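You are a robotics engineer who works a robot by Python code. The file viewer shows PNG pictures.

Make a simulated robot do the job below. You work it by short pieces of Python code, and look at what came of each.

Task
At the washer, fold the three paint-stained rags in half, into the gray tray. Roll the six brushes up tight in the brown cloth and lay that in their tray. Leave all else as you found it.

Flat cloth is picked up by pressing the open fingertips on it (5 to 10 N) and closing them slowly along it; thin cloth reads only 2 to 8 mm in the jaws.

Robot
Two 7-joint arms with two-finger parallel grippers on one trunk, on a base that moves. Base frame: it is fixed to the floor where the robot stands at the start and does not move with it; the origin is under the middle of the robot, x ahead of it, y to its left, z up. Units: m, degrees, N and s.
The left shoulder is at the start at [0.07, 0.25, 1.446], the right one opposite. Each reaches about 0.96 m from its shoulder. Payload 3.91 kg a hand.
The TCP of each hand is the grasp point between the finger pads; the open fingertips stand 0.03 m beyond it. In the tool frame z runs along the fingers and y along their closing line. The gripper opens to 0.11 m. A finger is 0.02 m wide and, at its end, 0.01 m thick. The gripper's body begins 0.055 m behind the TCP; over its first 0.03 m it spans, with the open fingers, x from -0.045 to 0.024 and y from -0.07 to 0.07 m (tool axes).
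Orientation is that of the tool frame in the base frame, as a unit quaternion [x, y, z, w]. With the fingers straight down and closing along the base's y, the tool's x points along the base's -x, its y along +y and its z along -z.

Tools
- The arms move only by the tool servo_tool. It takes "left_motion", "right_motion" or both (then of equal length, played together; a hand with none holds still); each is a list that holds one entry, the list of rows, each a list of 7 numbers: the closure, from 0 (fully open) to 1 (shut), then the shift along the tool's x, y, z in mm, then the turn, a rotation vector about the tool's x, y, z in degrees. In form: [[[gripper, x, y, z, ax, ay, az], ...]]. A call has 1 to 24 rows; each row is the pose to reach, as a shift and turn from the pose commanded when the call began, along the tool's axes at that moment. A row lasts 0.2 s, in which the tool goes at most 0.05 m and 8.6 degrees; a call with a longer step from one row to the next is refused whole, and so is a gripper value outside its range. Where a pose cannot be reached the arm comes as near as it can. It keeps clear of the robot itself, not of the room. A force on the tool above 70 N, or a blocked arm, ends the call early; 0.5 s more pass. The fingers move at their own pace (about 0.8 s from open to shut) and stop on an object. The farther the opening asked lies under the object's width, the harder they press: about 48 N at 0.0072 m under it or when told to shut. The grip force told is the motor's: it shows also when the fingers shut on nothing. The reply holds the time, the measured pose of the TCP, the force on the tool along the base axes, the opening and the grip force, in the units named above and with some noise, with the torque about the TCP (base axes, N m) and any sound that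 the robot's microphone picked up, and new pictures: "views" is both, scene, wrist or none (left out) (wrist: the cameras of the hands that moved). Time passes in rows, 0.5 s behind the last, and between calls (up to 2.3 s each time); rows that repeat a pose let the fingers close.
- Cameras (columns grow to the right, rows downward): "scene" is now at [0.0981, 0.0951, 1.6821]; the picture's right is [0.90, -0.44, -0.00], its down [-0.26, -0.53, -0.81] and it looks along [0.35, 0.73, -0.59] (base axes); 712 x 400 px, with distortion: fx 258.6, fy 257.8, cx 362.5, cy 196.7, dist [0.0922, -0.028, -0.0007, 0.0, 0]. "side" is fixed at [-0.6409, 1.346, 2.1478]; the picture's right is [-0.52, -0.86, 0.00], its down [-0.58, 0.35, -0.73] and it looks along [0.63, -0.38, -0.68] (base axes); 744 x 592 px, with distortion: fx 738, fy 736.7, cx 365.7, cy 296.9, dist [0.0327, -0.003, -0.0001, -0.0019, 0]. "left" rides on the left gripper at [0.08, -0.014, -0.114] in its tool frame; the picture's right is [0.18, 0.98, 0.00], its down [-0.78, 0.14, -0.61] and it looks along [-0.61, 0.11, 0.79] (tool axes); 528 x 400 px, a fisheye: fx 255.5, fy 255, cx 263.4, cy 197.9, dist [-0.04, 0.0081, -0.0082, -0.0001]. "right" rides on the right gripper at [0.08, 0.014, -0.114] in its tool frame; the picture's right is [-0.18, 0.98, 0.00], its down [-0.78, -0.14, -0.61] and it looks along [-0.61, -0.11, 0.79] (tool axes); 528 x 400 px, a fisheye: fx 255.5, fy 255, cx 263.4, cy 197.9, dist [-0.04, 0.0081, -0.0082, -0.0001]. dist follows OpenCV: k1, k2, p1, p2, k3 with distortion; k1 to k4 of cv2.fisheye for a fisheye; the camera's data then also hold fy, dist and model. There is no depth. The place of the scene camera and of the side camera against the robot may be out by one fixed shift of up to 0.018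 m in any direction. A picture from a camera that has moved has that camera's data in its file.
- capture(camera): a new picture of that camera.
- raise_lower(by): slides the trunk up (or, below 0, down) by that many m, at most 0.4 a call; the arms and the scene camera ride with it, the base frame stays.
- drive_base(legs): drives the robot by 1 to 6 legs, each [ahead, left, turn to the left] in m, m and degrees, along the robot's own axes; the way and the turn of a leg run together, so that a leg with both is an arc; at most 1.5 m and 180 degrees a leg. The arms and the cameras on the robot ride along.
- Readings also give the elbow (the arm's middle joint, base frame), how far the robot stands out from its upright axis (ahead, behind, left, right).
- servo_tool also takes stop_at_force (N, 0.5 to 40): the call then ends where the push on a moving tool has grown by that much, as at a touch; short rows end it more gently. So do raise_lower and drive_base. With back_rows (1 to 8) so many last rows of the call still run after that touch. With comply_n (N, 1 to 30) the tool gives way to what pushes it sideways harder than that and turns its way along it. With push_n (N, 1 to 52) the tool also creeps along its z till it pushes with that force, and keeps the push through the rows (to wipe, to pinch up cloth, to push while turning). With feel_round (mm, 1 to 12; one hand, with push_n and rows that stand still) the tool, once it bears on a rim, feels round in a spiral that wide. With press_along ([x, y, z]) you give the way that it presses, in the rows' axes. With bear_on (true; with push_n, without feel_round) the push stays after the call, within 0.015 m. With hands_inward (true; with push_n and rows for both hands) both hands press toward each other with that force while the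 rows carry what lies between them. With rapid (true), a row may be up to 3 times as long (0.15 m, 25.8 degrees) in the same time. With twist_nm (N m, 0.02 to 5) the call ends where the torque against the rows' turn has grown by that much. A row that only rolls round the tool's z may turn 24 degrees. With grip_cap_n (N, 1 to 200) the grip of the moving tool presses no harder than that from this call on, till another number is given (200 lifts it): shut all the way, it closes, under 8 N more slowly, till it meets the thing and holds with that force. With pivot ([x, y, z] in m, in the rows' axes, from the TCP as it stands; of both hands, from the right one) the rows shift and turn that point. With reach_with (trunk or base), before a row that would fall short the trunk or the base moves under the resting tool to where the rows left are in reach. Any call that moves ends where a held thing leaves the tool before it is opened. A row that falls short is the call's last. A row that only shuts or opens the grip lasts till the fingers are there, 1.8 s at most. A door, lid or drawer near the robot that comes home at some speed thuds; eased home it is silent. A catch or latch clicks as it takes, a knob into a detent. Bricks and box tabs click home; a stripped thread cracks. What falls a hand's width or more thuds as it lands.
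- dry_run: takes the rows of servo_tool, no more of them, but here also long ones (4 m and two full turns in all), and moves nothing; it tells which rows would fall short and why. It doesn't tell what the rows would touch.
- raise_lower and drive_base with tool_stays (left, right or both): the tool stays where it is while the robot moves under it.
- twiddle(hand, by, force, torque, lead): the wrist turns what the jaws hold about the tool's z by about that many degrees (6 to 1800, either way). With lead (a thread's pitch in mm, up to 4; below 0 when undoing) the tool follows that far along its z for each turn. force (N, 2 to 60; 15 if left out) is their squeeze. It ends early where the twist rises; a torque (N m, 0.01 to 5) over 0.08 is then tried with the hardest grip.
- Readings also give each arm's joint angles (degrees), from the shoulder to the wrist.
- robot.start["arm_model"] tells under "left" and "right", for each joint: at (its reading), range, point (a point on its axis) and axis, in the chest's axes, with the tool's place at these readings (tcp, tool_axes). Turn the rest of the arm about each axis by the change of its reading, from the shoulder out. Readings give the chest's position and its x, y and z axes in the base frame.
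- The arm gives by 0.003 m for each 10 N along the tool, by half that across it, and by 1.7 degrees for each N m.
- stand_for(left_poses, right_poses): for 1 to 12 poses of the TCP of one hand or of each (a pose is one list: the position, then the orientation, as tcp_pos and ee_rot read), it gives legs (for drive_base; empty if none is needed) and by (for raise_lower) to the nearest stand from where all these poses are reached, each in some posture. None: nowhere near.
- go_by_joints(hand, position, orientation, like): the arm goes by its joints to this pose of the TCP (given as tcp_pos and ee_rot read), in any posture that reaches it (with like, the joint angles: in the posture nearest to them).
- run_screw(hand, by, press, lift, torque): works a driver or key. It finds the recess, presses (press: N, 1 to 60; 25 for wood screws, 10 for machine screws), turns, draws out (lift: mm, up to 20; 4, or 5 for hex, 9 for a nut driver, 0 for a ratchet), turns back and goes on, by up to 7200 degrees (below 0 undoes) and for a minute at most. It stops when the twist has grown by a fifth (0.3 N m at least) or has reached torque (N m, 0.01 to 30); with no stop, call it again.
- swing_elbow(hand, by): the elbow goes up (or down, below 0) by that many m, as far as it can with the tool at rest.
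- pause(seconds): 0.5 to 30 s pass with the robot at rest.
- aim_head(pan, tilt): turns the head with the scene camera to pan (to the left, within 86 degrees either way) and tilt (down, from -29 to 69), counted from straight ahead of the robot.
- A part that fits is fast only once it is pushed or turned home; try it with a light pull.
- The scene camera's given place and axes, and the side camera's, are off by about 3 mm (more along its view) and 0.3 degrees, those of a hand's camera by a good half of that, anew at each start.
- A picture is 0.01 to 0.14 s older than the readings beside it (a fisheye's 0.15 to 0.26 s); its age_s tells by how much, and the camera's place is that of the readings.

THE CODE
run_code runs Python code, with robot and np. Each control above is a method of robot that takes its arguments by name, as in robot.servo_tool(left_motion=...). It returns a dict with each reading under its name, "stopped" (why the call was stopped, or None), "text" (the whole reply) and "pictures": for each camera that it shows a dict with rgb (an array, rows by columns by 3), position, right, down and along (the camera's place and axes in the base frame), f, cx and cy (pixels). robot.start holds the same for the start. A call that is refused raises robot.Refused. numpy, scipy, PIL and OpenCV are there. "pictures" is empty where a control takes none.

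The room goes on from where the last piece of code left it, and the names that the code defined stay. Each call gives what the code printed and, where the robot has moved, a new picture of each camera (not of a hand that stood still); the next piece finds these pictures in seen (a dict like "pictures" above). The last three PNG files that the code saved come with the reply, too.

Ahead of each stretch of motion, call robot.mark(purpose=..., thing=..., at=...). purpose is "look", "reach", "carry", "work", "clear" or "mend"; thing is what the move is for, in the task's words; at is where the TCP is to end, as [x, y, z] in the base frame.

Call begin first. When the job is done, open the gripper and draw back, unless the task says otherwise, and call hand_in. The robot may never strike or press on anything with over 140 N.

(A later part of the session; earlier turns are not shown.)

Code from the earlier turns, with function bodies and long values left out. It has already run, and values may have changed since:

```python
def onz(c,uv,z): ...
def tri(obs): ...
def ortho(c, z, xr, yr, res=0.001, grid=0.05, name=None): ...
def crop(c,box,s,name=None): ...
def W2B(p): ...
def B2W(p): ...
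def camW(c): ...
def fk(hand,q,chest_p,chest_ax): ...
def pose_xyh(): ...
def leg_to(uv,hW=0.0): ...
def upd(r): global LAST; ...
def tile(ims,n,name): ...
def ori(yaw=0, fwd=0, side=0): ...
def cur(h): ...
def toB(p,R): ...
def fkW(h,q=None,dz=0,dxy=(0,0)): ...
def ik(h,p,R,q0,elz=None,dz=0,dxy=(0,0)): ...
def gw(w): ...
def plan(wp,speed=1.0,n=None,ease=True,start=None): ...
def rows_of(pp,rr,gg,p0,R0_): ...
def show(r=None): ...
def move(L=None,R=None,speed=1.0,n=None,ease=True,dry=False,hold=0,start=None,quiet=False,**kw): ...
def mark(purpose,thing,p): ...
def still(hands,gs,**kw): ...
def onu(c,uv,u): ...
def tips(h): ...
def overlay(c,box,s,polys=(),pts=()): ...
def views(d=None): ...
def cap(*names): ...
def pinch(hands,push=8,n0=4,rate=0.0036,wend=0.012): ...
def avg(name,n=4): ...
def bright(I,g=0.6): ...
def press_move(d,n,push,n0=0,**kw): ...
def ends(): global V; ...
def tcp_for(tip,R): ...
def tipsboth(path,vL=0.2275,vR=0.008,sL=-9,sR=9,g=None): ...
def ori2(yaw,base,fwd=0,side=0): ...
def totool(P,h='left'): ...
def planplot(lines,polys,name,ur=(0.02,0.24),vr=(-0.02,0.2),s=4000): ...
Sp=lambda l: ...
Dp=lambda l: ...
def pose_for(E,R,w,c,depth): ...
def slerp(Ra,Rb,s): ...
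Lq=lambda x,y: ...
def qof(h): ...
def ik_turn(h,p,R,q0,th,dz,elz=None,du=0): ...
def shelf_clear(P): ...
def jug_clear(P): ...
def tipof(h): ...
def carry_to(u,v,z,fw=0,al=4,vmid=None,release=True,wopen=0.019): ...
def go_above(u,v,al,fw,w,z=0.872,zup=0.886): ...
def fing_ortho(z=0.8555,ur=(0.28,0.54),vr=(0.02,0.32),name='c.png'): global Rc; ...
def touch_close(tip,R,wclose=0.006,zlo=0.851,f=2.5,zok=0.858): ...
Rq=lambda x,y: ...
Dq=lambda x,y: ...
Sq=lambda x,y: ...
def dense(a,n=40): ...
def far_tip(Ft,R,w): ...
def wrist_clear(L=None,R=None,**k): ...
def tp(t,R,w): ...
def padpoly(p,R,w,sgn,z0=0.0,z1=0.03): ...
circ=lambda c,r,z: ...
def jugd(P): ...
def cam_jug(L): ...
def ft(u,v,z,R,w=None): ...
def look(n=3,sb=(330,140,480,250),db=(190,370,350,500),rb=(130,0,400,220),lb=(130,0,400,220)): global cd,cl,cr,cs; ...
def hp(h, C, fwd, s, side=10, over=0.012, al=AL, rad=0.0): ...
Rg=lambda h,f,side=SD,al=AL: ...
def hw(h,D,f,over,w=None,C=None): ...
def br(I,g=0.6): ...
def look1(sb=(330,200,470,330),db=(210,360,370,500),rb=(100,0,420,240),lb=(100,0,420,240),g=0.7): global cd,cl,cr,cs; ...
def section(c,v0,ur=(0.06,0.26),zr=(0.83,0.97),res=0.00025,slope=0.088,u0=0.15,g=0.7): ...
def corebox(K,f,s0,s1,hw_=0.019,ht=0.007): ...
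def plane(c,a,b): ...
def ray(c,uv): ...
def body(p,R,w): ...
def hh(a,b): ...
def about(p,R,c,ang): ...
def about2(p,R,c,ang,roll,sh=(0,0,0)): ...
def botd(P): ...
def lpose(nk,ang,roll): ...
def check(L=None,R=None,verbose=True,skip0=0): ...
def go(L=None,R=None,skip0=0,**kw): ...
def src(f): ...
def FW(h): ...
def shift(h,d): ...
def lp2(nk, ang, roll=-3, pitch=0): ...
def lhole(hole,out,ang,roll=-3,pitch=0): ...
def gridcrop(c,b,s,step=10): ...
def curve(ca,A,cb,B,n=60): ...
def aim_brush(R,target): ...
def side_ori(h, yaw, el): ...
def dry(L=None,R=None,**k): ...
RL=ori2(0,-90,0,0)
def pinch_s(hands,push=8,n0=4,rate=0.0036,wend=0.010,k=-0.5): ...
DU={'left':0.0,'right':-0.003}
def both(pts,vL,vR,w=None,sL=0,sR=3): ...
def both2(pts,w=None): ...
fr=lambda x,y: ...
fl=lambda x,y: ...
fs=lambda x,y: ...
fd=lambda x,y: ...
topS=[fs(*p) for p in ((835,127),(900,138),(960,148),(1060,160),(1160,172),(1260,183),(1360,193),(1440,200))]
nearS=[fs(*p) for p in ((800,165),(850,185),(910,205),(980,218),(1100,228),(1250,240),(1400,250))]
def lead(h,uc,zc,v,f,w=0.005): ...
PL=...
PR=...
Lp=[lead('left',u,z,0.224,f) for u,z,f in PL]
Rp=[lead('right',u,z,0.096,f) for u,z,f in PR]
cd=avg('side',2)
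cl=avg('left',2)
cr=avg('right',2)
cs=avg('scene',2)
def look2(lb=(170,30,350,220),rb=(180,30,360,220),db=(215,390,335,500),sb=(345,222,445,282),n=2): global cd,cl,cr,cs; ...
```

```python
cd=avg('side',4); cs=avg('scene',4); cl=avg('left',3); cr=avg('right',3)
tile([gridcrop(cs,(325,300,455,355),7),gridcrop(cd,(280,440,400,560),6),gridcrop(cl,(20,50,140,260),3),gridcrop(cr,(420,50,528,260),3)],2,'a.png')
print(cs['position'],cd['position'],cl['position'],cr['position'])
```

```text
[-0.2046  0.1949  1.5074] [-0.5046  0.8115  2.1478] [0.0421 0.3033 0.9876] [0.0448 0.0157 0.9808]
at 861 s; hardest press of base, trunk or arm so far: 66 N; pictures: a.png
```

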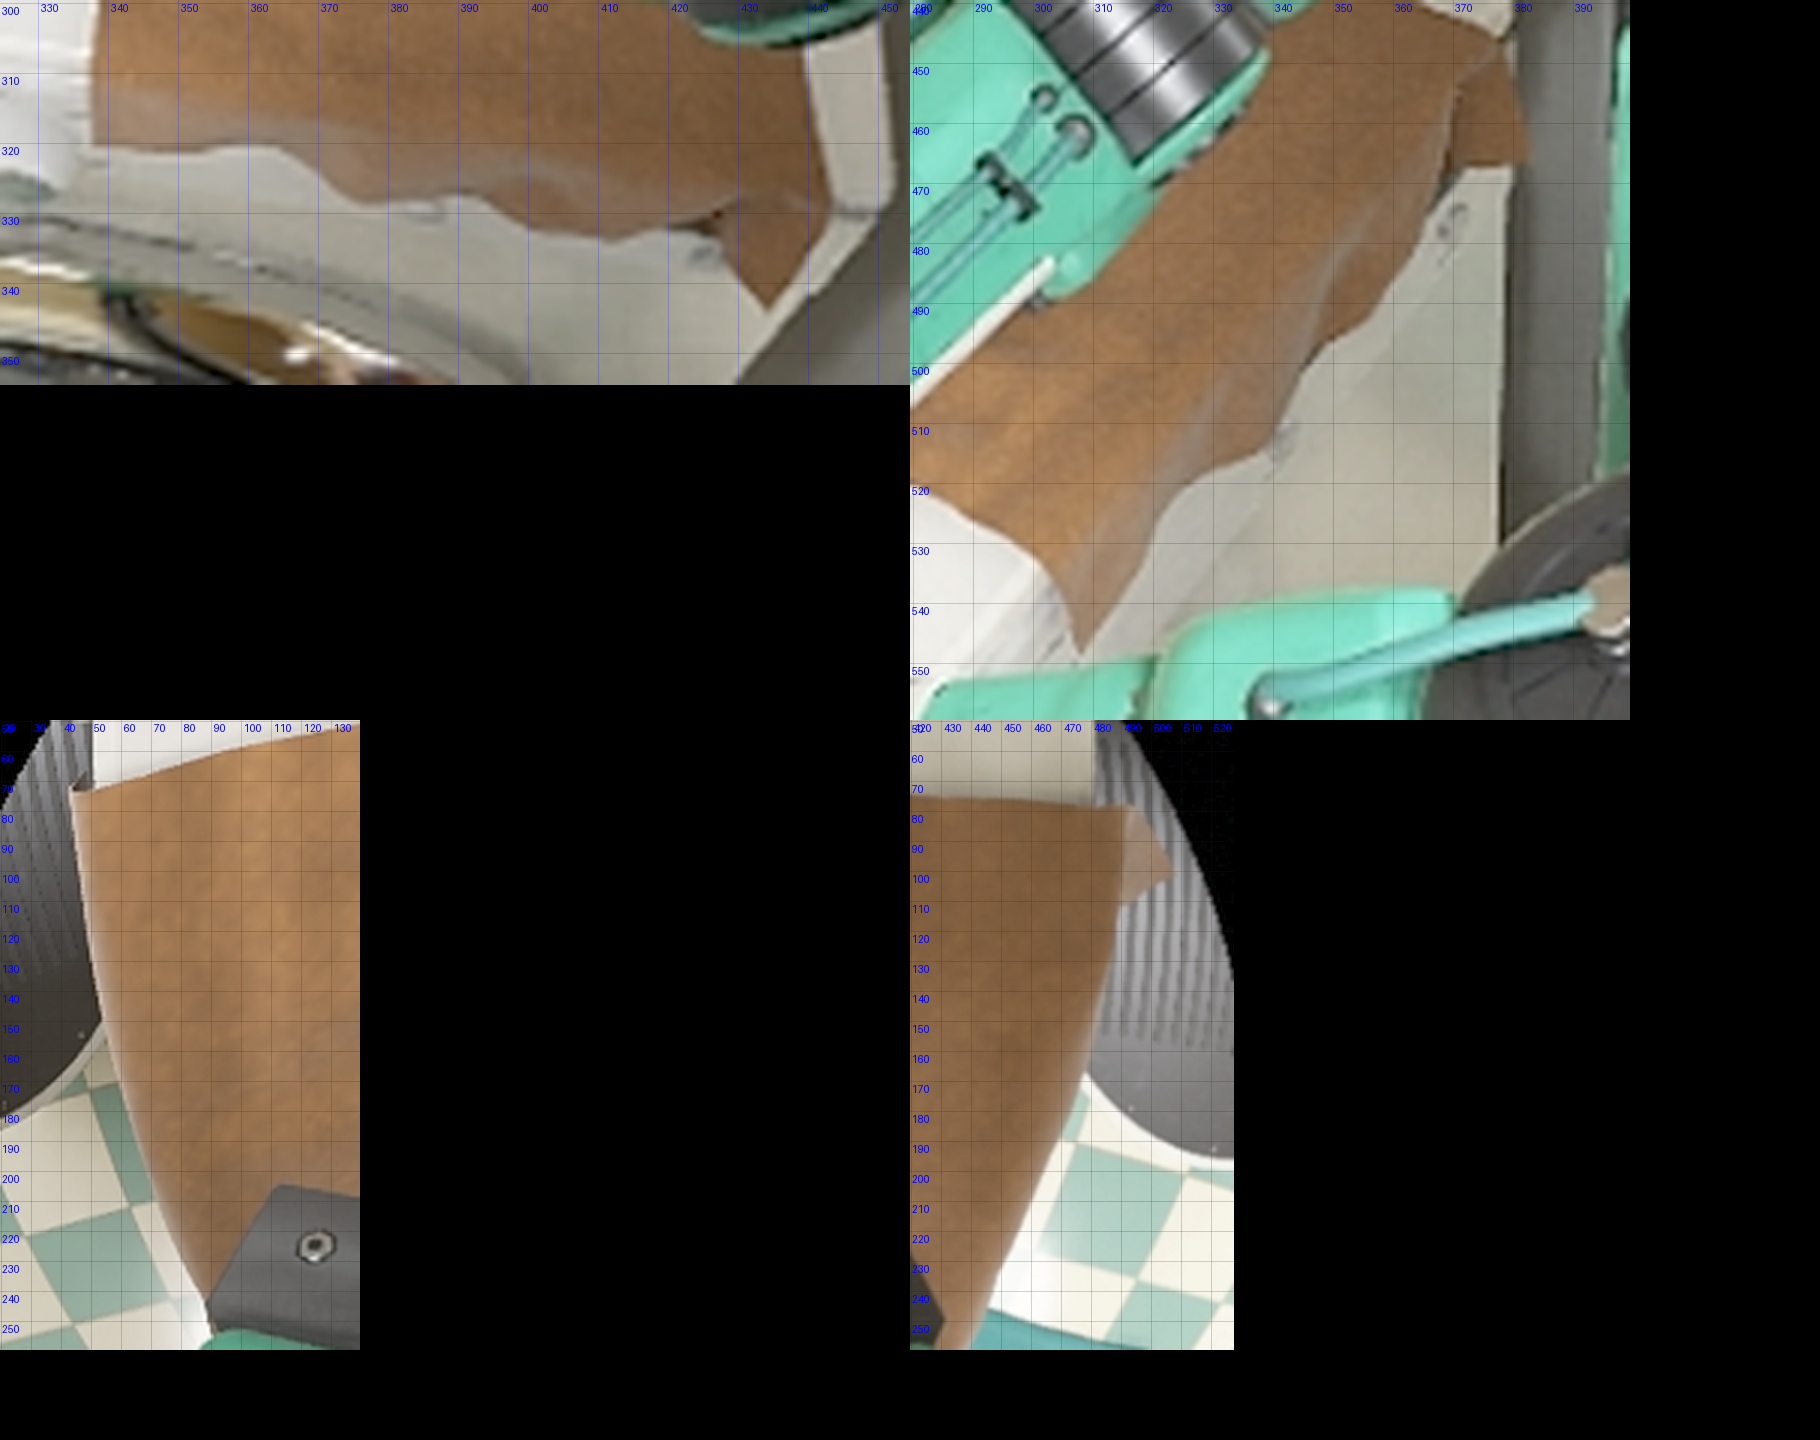

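```python
print('L corner',tri([(cs,(337.3,320.2)),(cd,(308,548))]))
print('R corner',tri([(cs,(434.2,343.8)),(cd,(382.7,467))]), tri([(cs,(434.2,343.8)),(cd,(382.7,467)),(cr,(507,101))]))
hemD=[(308,548),(318,533),(322,524),(328,518),(338,515),(342,508),(346,500),(350,496),(356,492),(362,482),(366,473),(370,467.5),(382.7,467)]
curve(cs,[(345,321),(355,320.8),(363,320.5),(370,324),(376,328.3),(385,328),(393,328),(400,332),(411,333.8),(420,332.5),(427,333)],cd,hemD,400)
print('edge R',tri([(cs,(443,328.5)),(cd,(377.5,446))]))
print('edge L',tri([(cs,(337.8,312)),(cd,(300,532))]))
```

```text
L corner (array([-0.0064,  0.2864,  0.8135]), [0.0012, 0.0012])
R corner (array([-0.0235,  0.0518,  0.8144]), [0.0014, 0.0014]) (array([-0.0235,  0.0503,  0.8126]), [0.0012, 0.0021, 0.0019])
(345, 321) (array([-0.0334,  0.2572,  0.9065]), [0.0, 0.0])
(355, 320.8) (array([-0.019 ,  0.2386,  0.8682]), [0.0, 0.0])
(363, 320.5) (array([-0.0049,  0.222 ,  0.8312]), [0.0, 0.0])
(370, 324) (array([-0.005 ,  0.2046,  0.8136]), [0.0001, 0.0001])
(376, 328.3) (array([-0.0336,  0.1896,  0.8897]), [0.0, 0.0])
(385, 328) (array([-0.0193,  0.1688,  0.8512]), [0.0, 0.0])
(393, 328) (array([-0.0065,  0.1482,  0.8157]), [0.0, 0.0])
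(400, 332) (array([-0.0274,  0.136 ,  0.8689]), [0.0, 0.0])
(411, 333.8) (array([-0.0372,  0.1166,  0.9043]), [0.0, 0.0])
(420, 332.5) (array([-0.0178,  0.0902,  0.8555]), [0.0002, 0.0002])
(427, 333) (array([-0.0056,  0.0678,  0.8179]), [0.0002, 0.0002])
edge R (array([-0.0007,  0.0389,  0.8562]), [0.0012, 0.0012])
edge L (array([0.0057, 0.2848, 0.8532]), [0.0066, 0.0066])
at 861 s; hardest press of base, trunk or arm so far: 66 N; pictures: none, as the robot has not moved
```

```python
Lp,Rp=both2([(0.118,0.885,28,0.227,0.095,0),(0.065,0.89,9,0.237,0.091,0),(0.037,0.873,0,0.24,0.09,0),(0.0355,0.8595,0,0.24,0.09,0)],w=0.031)
RR=ori2(0,90,0,1)
Rp[2]=ft(0.035,0.09,0.867,RR,0.031); Rp[3]=ft(0.0335,0.09,0.854,RR,0.031)
Lp[0]=(Lp[0][0],Lp[0][1],gw(0.012)); Rp[0]=(Rp[0][0],Rp[0][1],gw(0.012))
mark('reach','brown cloth',Lp[-1][0])
r=go(L=Lp[:3],R=Rp[:3],speed=0.8)
look2(lb=(130,0,400,230),rb=(130,0,400,230),db=(215,390,395,560),sb=(330,222,455,345))
tile([br(ortho(cl,0.857,(-0.03,0.22),(0.18,0.33),res=0.0003,grid=0.01),0.8),br(ortho(cr,0.851,(-0.03,0.22),(0.0,0.15),res=0.0003,grid=0.01),0.8)],2,'b.png')
```

```text
{'left': {'shelf': 0.29, 'jug': 0.051, 'bottle': 0.291, 'armjug': 0.107}, 'right': {'shelf': 0.218, 'jug': 0.237, 'bottle': 0.374, 'armjug': 0.309}} hands 0.042 OK
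L [0.0373 0.2393 0.9033] z [-0.01  0.   -1.  ] y [ 1.    0.   -0.01] F [-0.  -0.1 -0.6] w 0.031 gf 0.1 q [ 64  23 -96 115  62 -87  -4] el [-0.01  0.61  1.13]
R [0.0351 0.089  0.8971] z [ 0.    0.02 -1.  ] y [-1. -0. -0.] F [-0.5 -0.2 -0.4] w 0.0313 gf 0.0 q [  82   36 -119  126   63  -67   16] el [ 0.1  -0.25  1.24]
t 862.5 chest z 1.2921 stopped None ["left joints allow a turn about the tool's z of: [180.0, -200.0]", "right joints allow a turn about the tool's z of: [190.0, -200.0]", 'hardest press of base, trunk or arm so far: 66 N', 'stops so far: 2']
at 862 s; hardest press of base, trunk or arm so far: 66 N; pictures: scene, right, left, side, a.png, b.png
```

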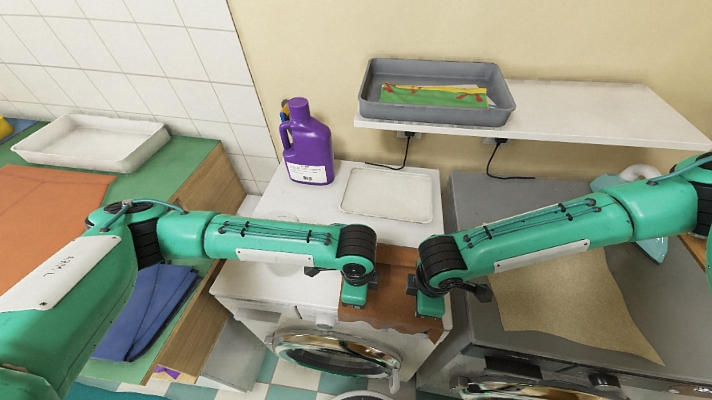

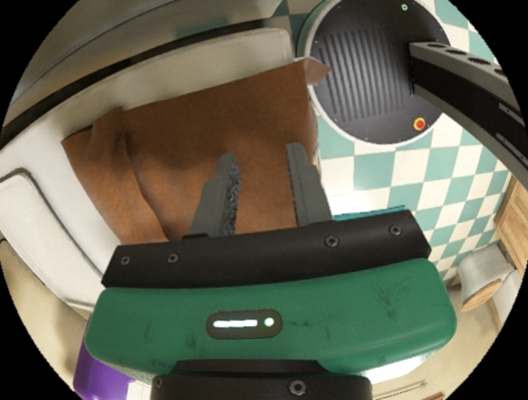

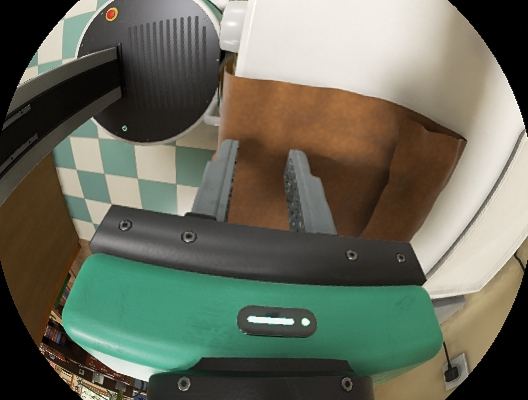

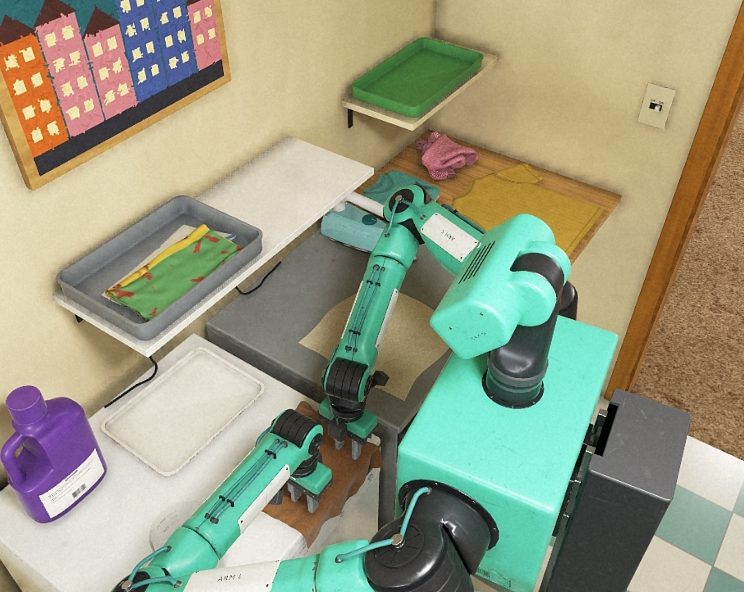

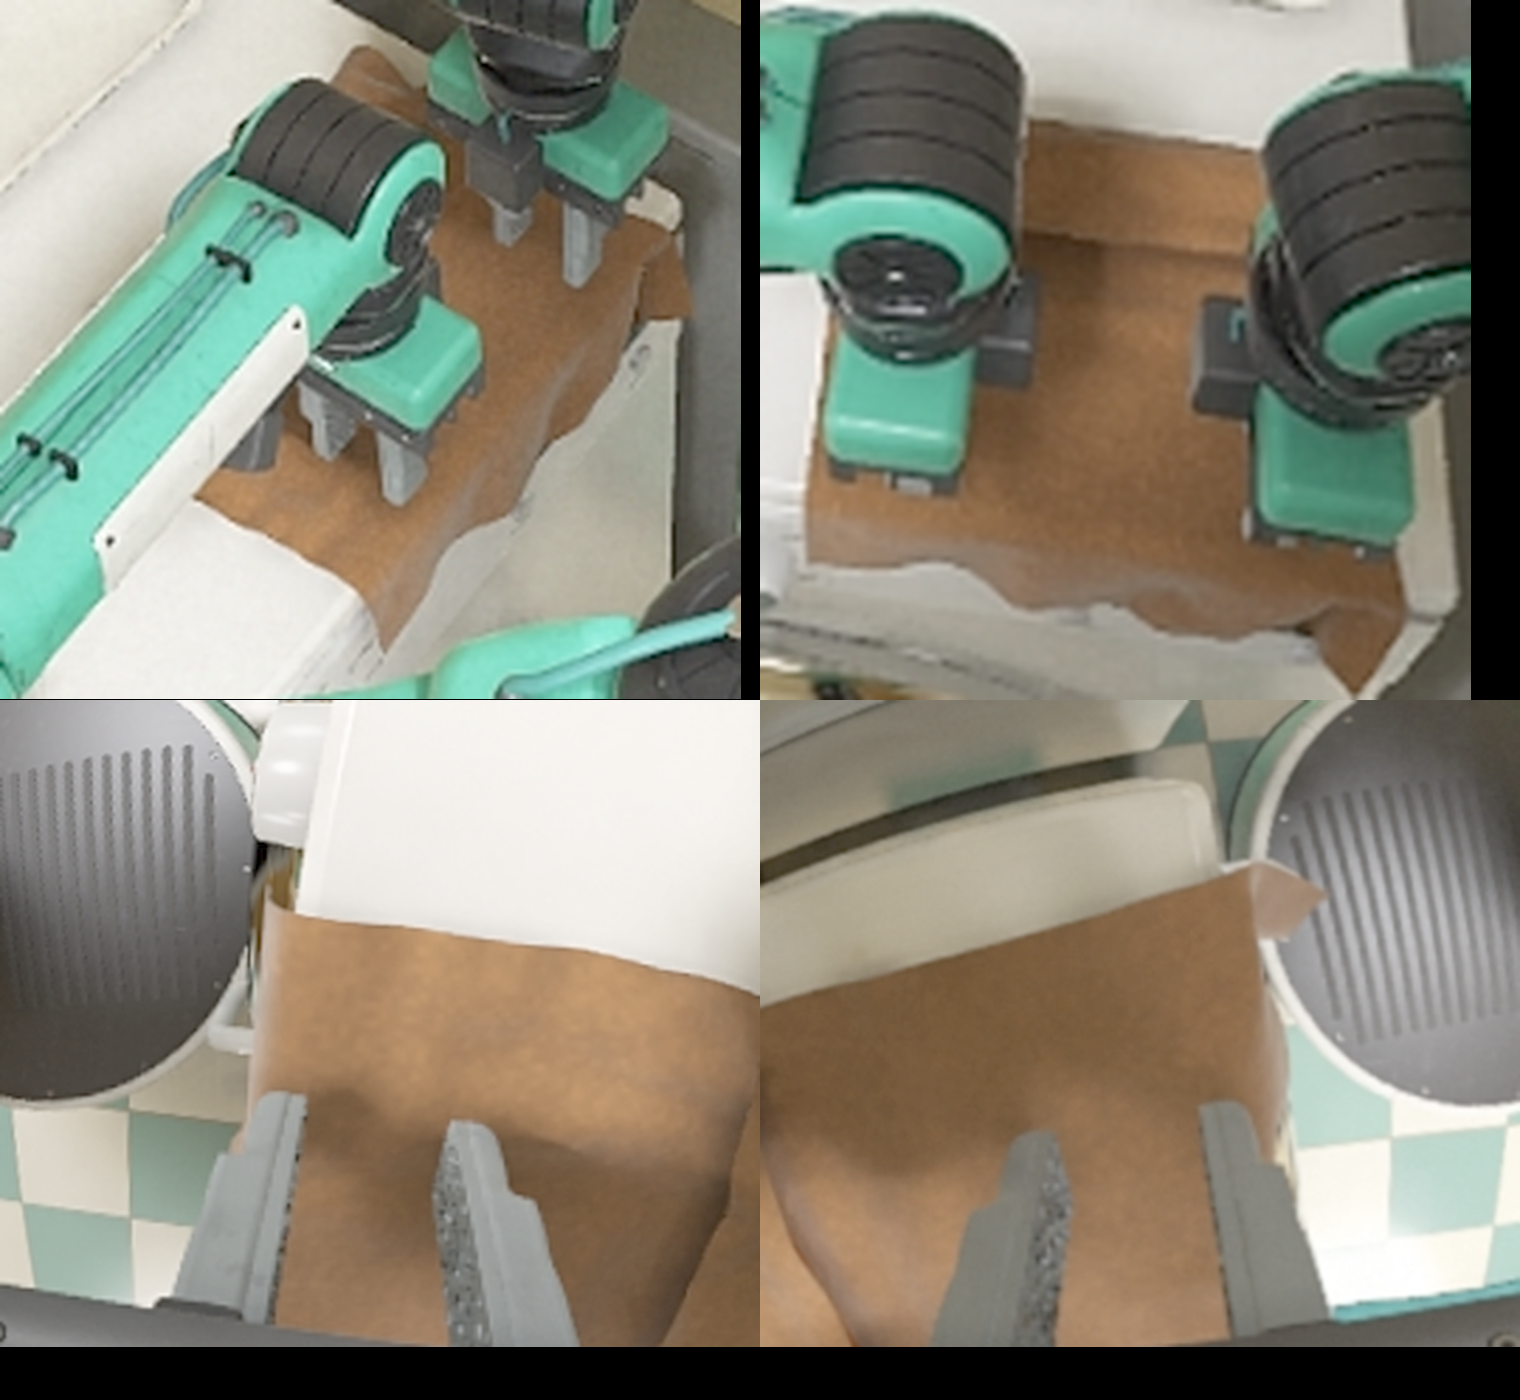

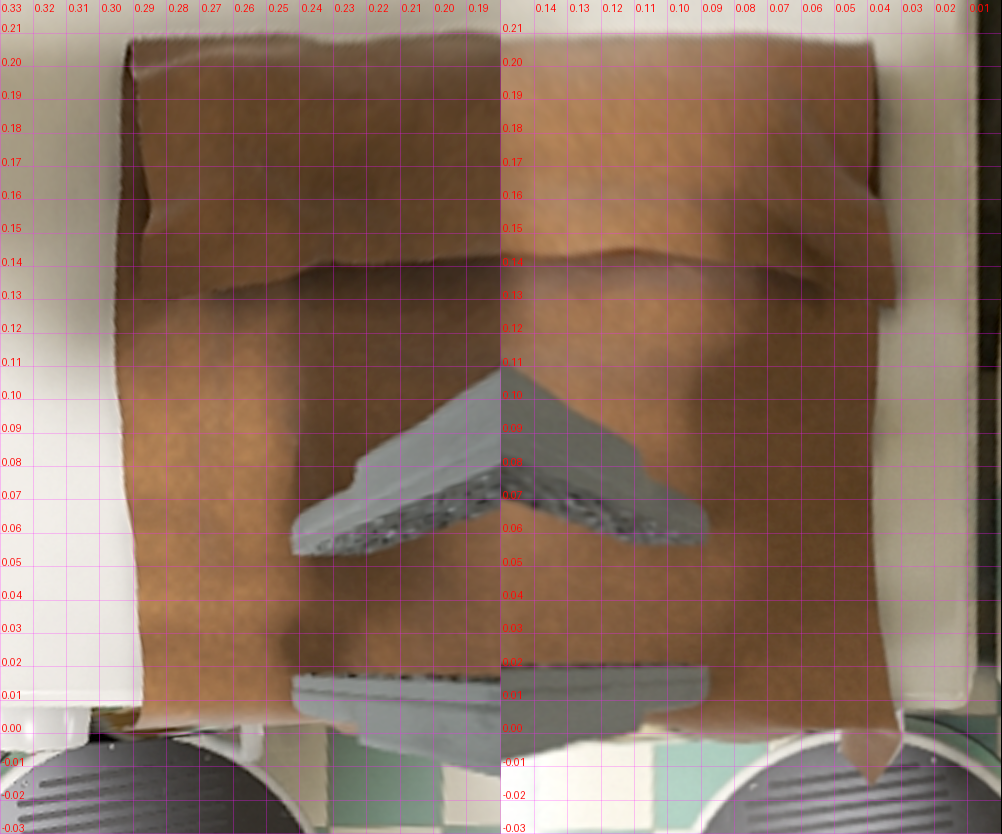

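```python
r=go(L=[ft(0.0378,0.24,0.8585,RL,0.031)],R=[ft(0.0365,0.09,0.853,RR,0.031)],speed=0.6,quiet=True)
r=pinch_s(['left','right'],k=0.5)
print(tipof('left'),tipof('right'))
look2(lb=(150,20,380,230),rb=(150,20,380,230),db=(250,410,395,560),sb=(330,232,455,345))
```

```text
{'left': {'shelf': 0.299, 'jug': 0.045, 'bottle': 0.316, 'armjug': 0.101}, 'right': {'shelf': 0.218, 'jug': 0.248, 'bottle': 0.398, 'armjug': 0.304}} hands 0.058 OK
L [0.0478 0.2399 0.8822] z [ 0. -0. -1.] y [1. 0. 0.] F [ 0.  -0.7  9.2] w 0.002 gf 8.1 q [ 63  23 -96 112  60 -84  -6] el [-0.01  0.6   1.12]
R [0.0469 0.0907 0.8782] z [ 0.    0.01 -1.  ] y [-1.  0. -0.] F [ 0.4 -0.5  6.1] w 0.002 gf 15.8 q [  80   35 -119  123   62  -66   14] el [ 0.1  -0.24  1.23]
t 870.9 chest z 1.2923 stopped None ["left joints allow a turn about the tool's z of: [180.0, -210.0]", "right joints allow a turn about the tool's z of: [200.0, -200.0]", 'hardest press of base, trunk or arm so far: 66 N', 'stops so far: 2']
[0.0479 0.2398 0.8522] [0.047  0.0911 0.8482]
at 871 s; hardest press of base, trunk or arm so far: 66 N; pictures: scene, right, left, side, a.png
```

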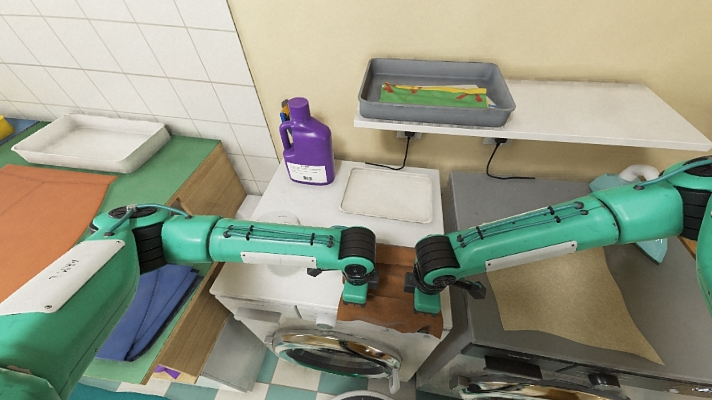

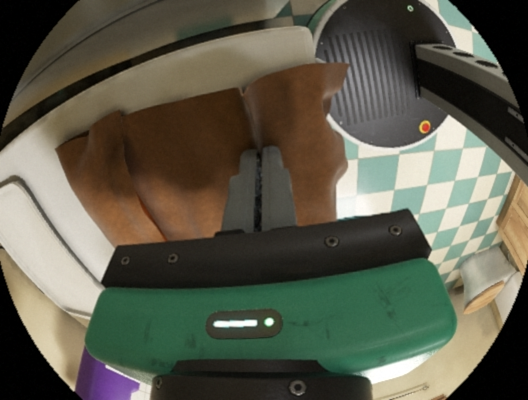

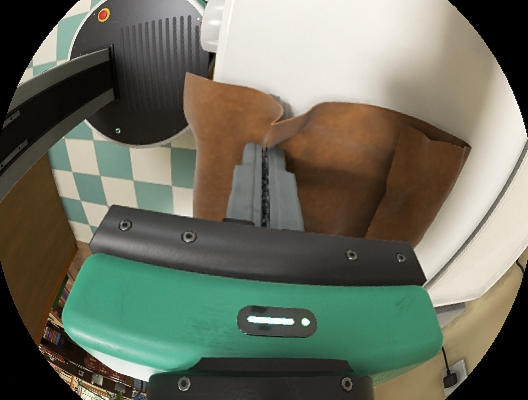

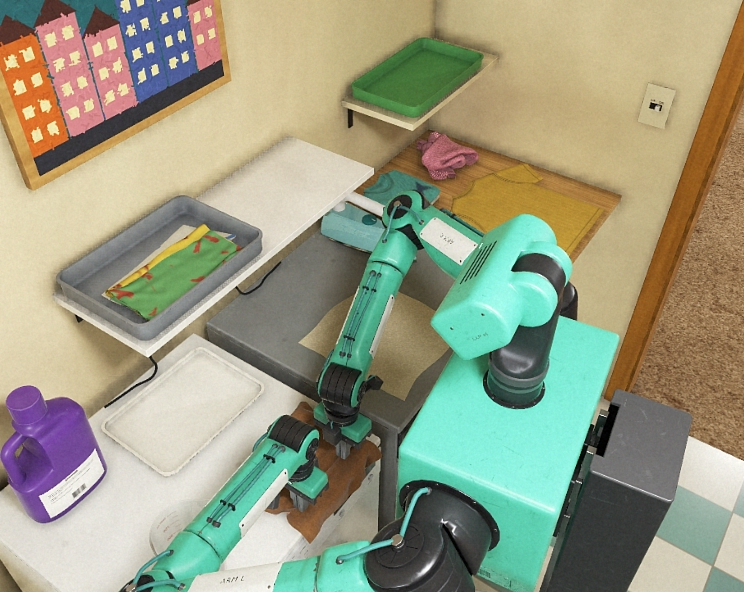

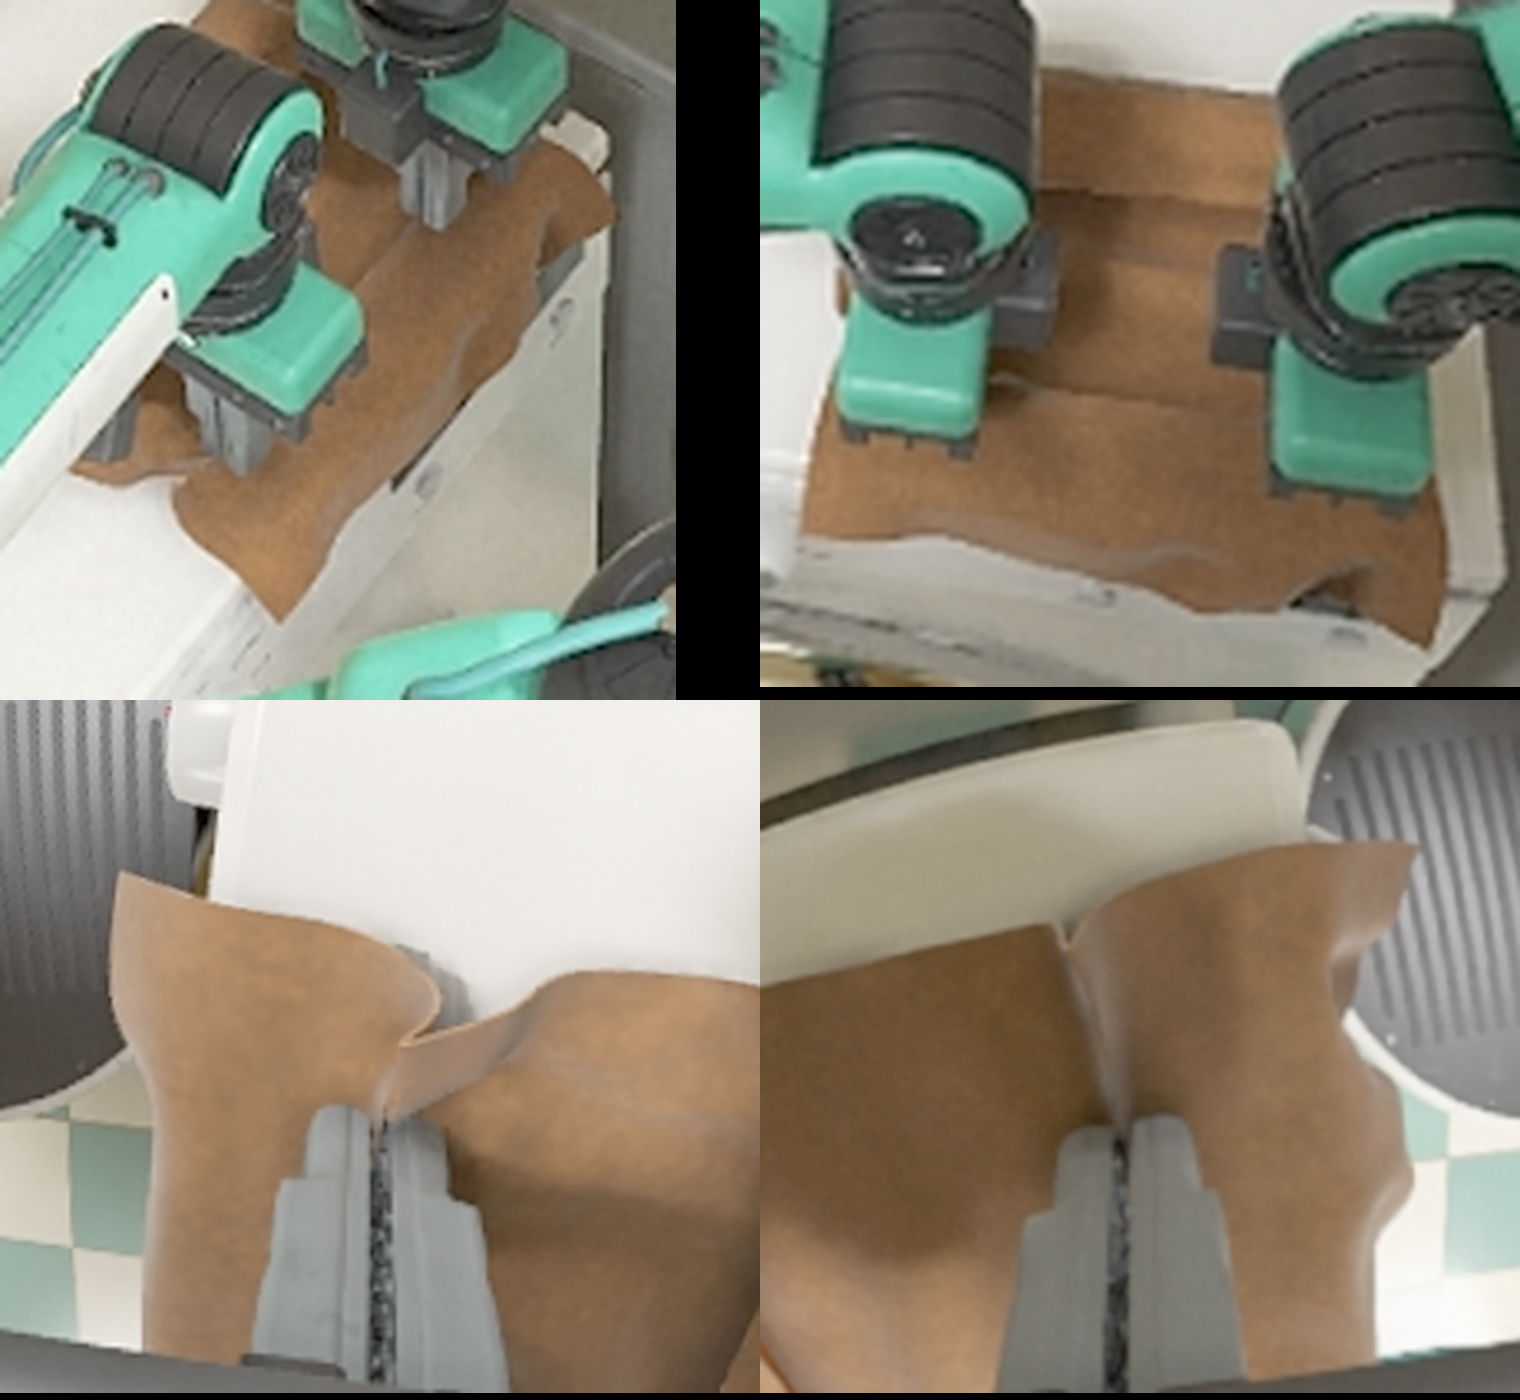

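```python
DU['right']=-0.002
pts=[(0.051,0.868,0),(0.060,0.893,0),(0.088,0.929,0),(0.135,0.950,0),(0.18,0.943,-2),(0.21,0.918,-5),(0.2235,0.892,-8)]
Lp,Rp=both(pts,0.24,0.0905,sR=1)
mark('work','brown cloth',tcp_for((0.224,0.24,0.872),ori2(0,-90,-8,0)))
r=go(L=Lp,R=Rp,speed=0.55)
look2(lb=(130,20,380,230),rb=(150,20,400,230))
```

```text
{'left': {'shelf': 0.084, 'jug': 0.048, 'bottle': 0.129, 'armjug': 0.114}, 'right': {'shelf': 0.089, 'jug': 0.237, 'bottle': 0.284, 'armjug': 0.307}} hands 0.057 OK
L [0.2283 0.2399 0.9179] z [-0.14 -0.   -0.99] y [ 0.99 -0.   -0.14] F [ 0.1 -0.2 -0.5] w 0.002 gf 7.1 q [ 70  12 -88  77  78 -88 -33] el [0.04 0.54 1.16]
R [0.2264 0.089  0.912 ] z [-0.14  0.02 -0.99] y [-0.99  0.    0.14] F [-0.3 -0.3 -0.3] w 0.0017 gf 15.3 q [  85   33 -111   93   92  -68  -23] el [ 0.11 -0.23  1.25]
t 874.4 chest z 1.2908 stopped None ["left joints allow a turn about the tool's z of: [130.0, -210.0]", "right joints allow a turn about the tool's z of: [190.0, -140.0]", 'hardest press of base, trunk or arm so far: 66 N', 'stops so far: 2']
at 874 s; hardest press of base, trunk or arm so far: 66 N; pictures: scene, right, left, side, a.png
```

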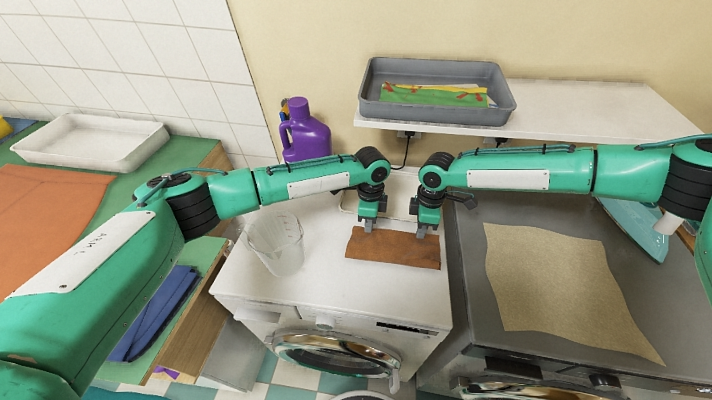

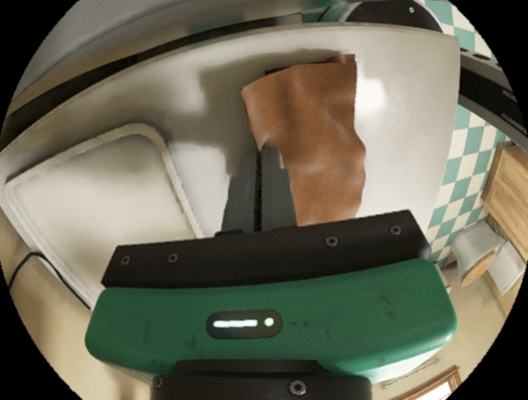

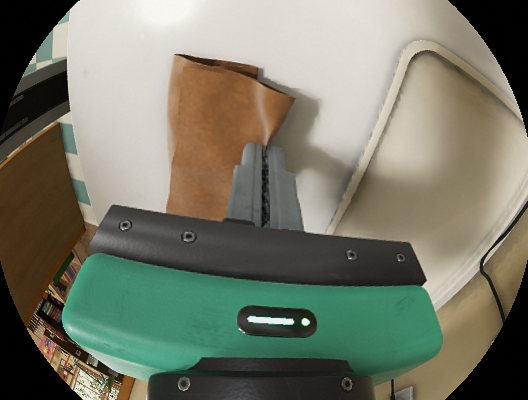

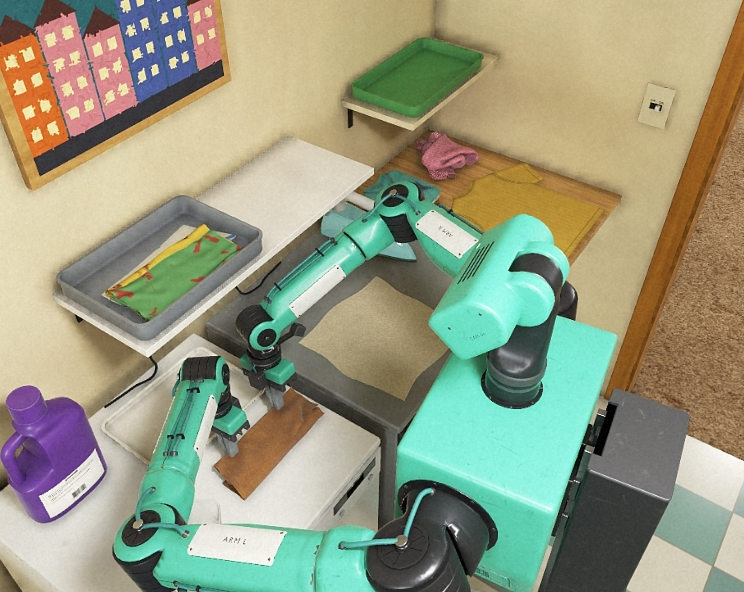

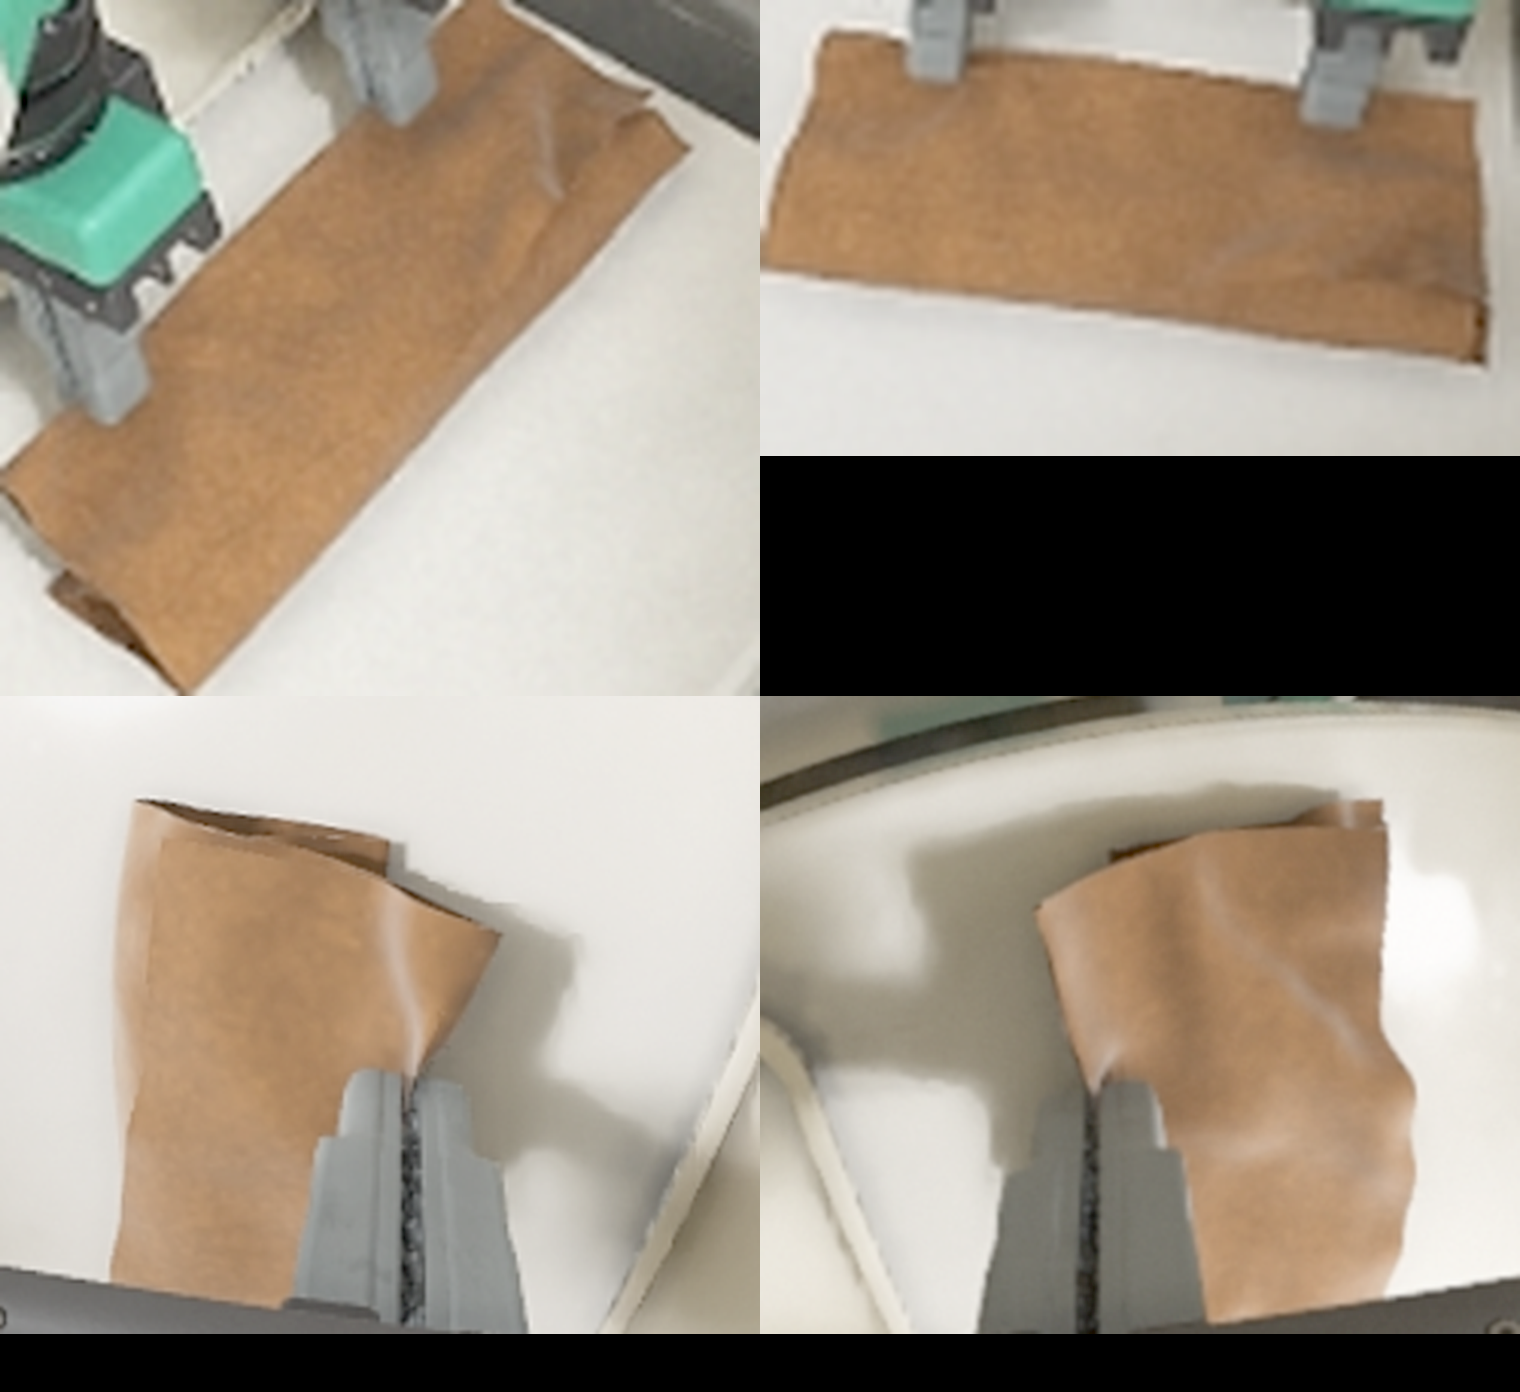

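```python
cd0=cd;cs0=cs
Lp,Rp=both([(0.228,0.880,-8),(0.229,0.866,-8)],0.24,0.0905,sR=1)
r=go(L=Lp,R=Rp,n=5)
look2(lb=(130,20,380,230),rb=(150,20,400,230),db=(205,385,340,510),sb=(335,215,450,285))
tile([br(ortho(c,0.865,(0.11,0.28),(0.02,0.32),res=0.0004,grid=0.01),0.8) for c in (cs0,cs,cd0,cd)],2,'b.png')
```

```text
{'left': {'shelf': 0.089, 'jug': 0.078, 'bottle': 0.123, 'armjug': 0.12}, 'right': {'shelf': 0.095, 'jug': 0.249, 'bottle': 0.282, 'armjug': 0.325}} hands 0.057 OK
L [0.2331 0.2398 0.8954] z [-0.14 -0.   -0.99] y [ 0.99 -0.   -0.14] F [ 0.2 -0.2 -0.3] w 0.002 gf 7.0 q [ 68  11 -88  74  77 -86 -35] el [0.03 0.53 1.15]
R [0.231  0.09   0.8895] z [-0.14  0.02 -0.99] y [-0.99  0.    0.14] F [-0.4 -0.  -0.2] w 0.0017 gf 16.1 q [  82   32 -111   91   91  -67  -24] el [ 0.12 -0.22  1.24]
t 876.0 chest z 1.2909 stopped None ["left joints allow a turn about the tool's z of: [130.0, -230.0]", "right joints allow a turn about the tool's z of: [200.0, -140.0]", 'hardest press of base, trunk or arm so far: 66 N', 'stops so far: 2']
at 876 s; hardest press of base, trunk or arm so far: 66 N; pictures: scene, right, left, side, a.png, b.png
```

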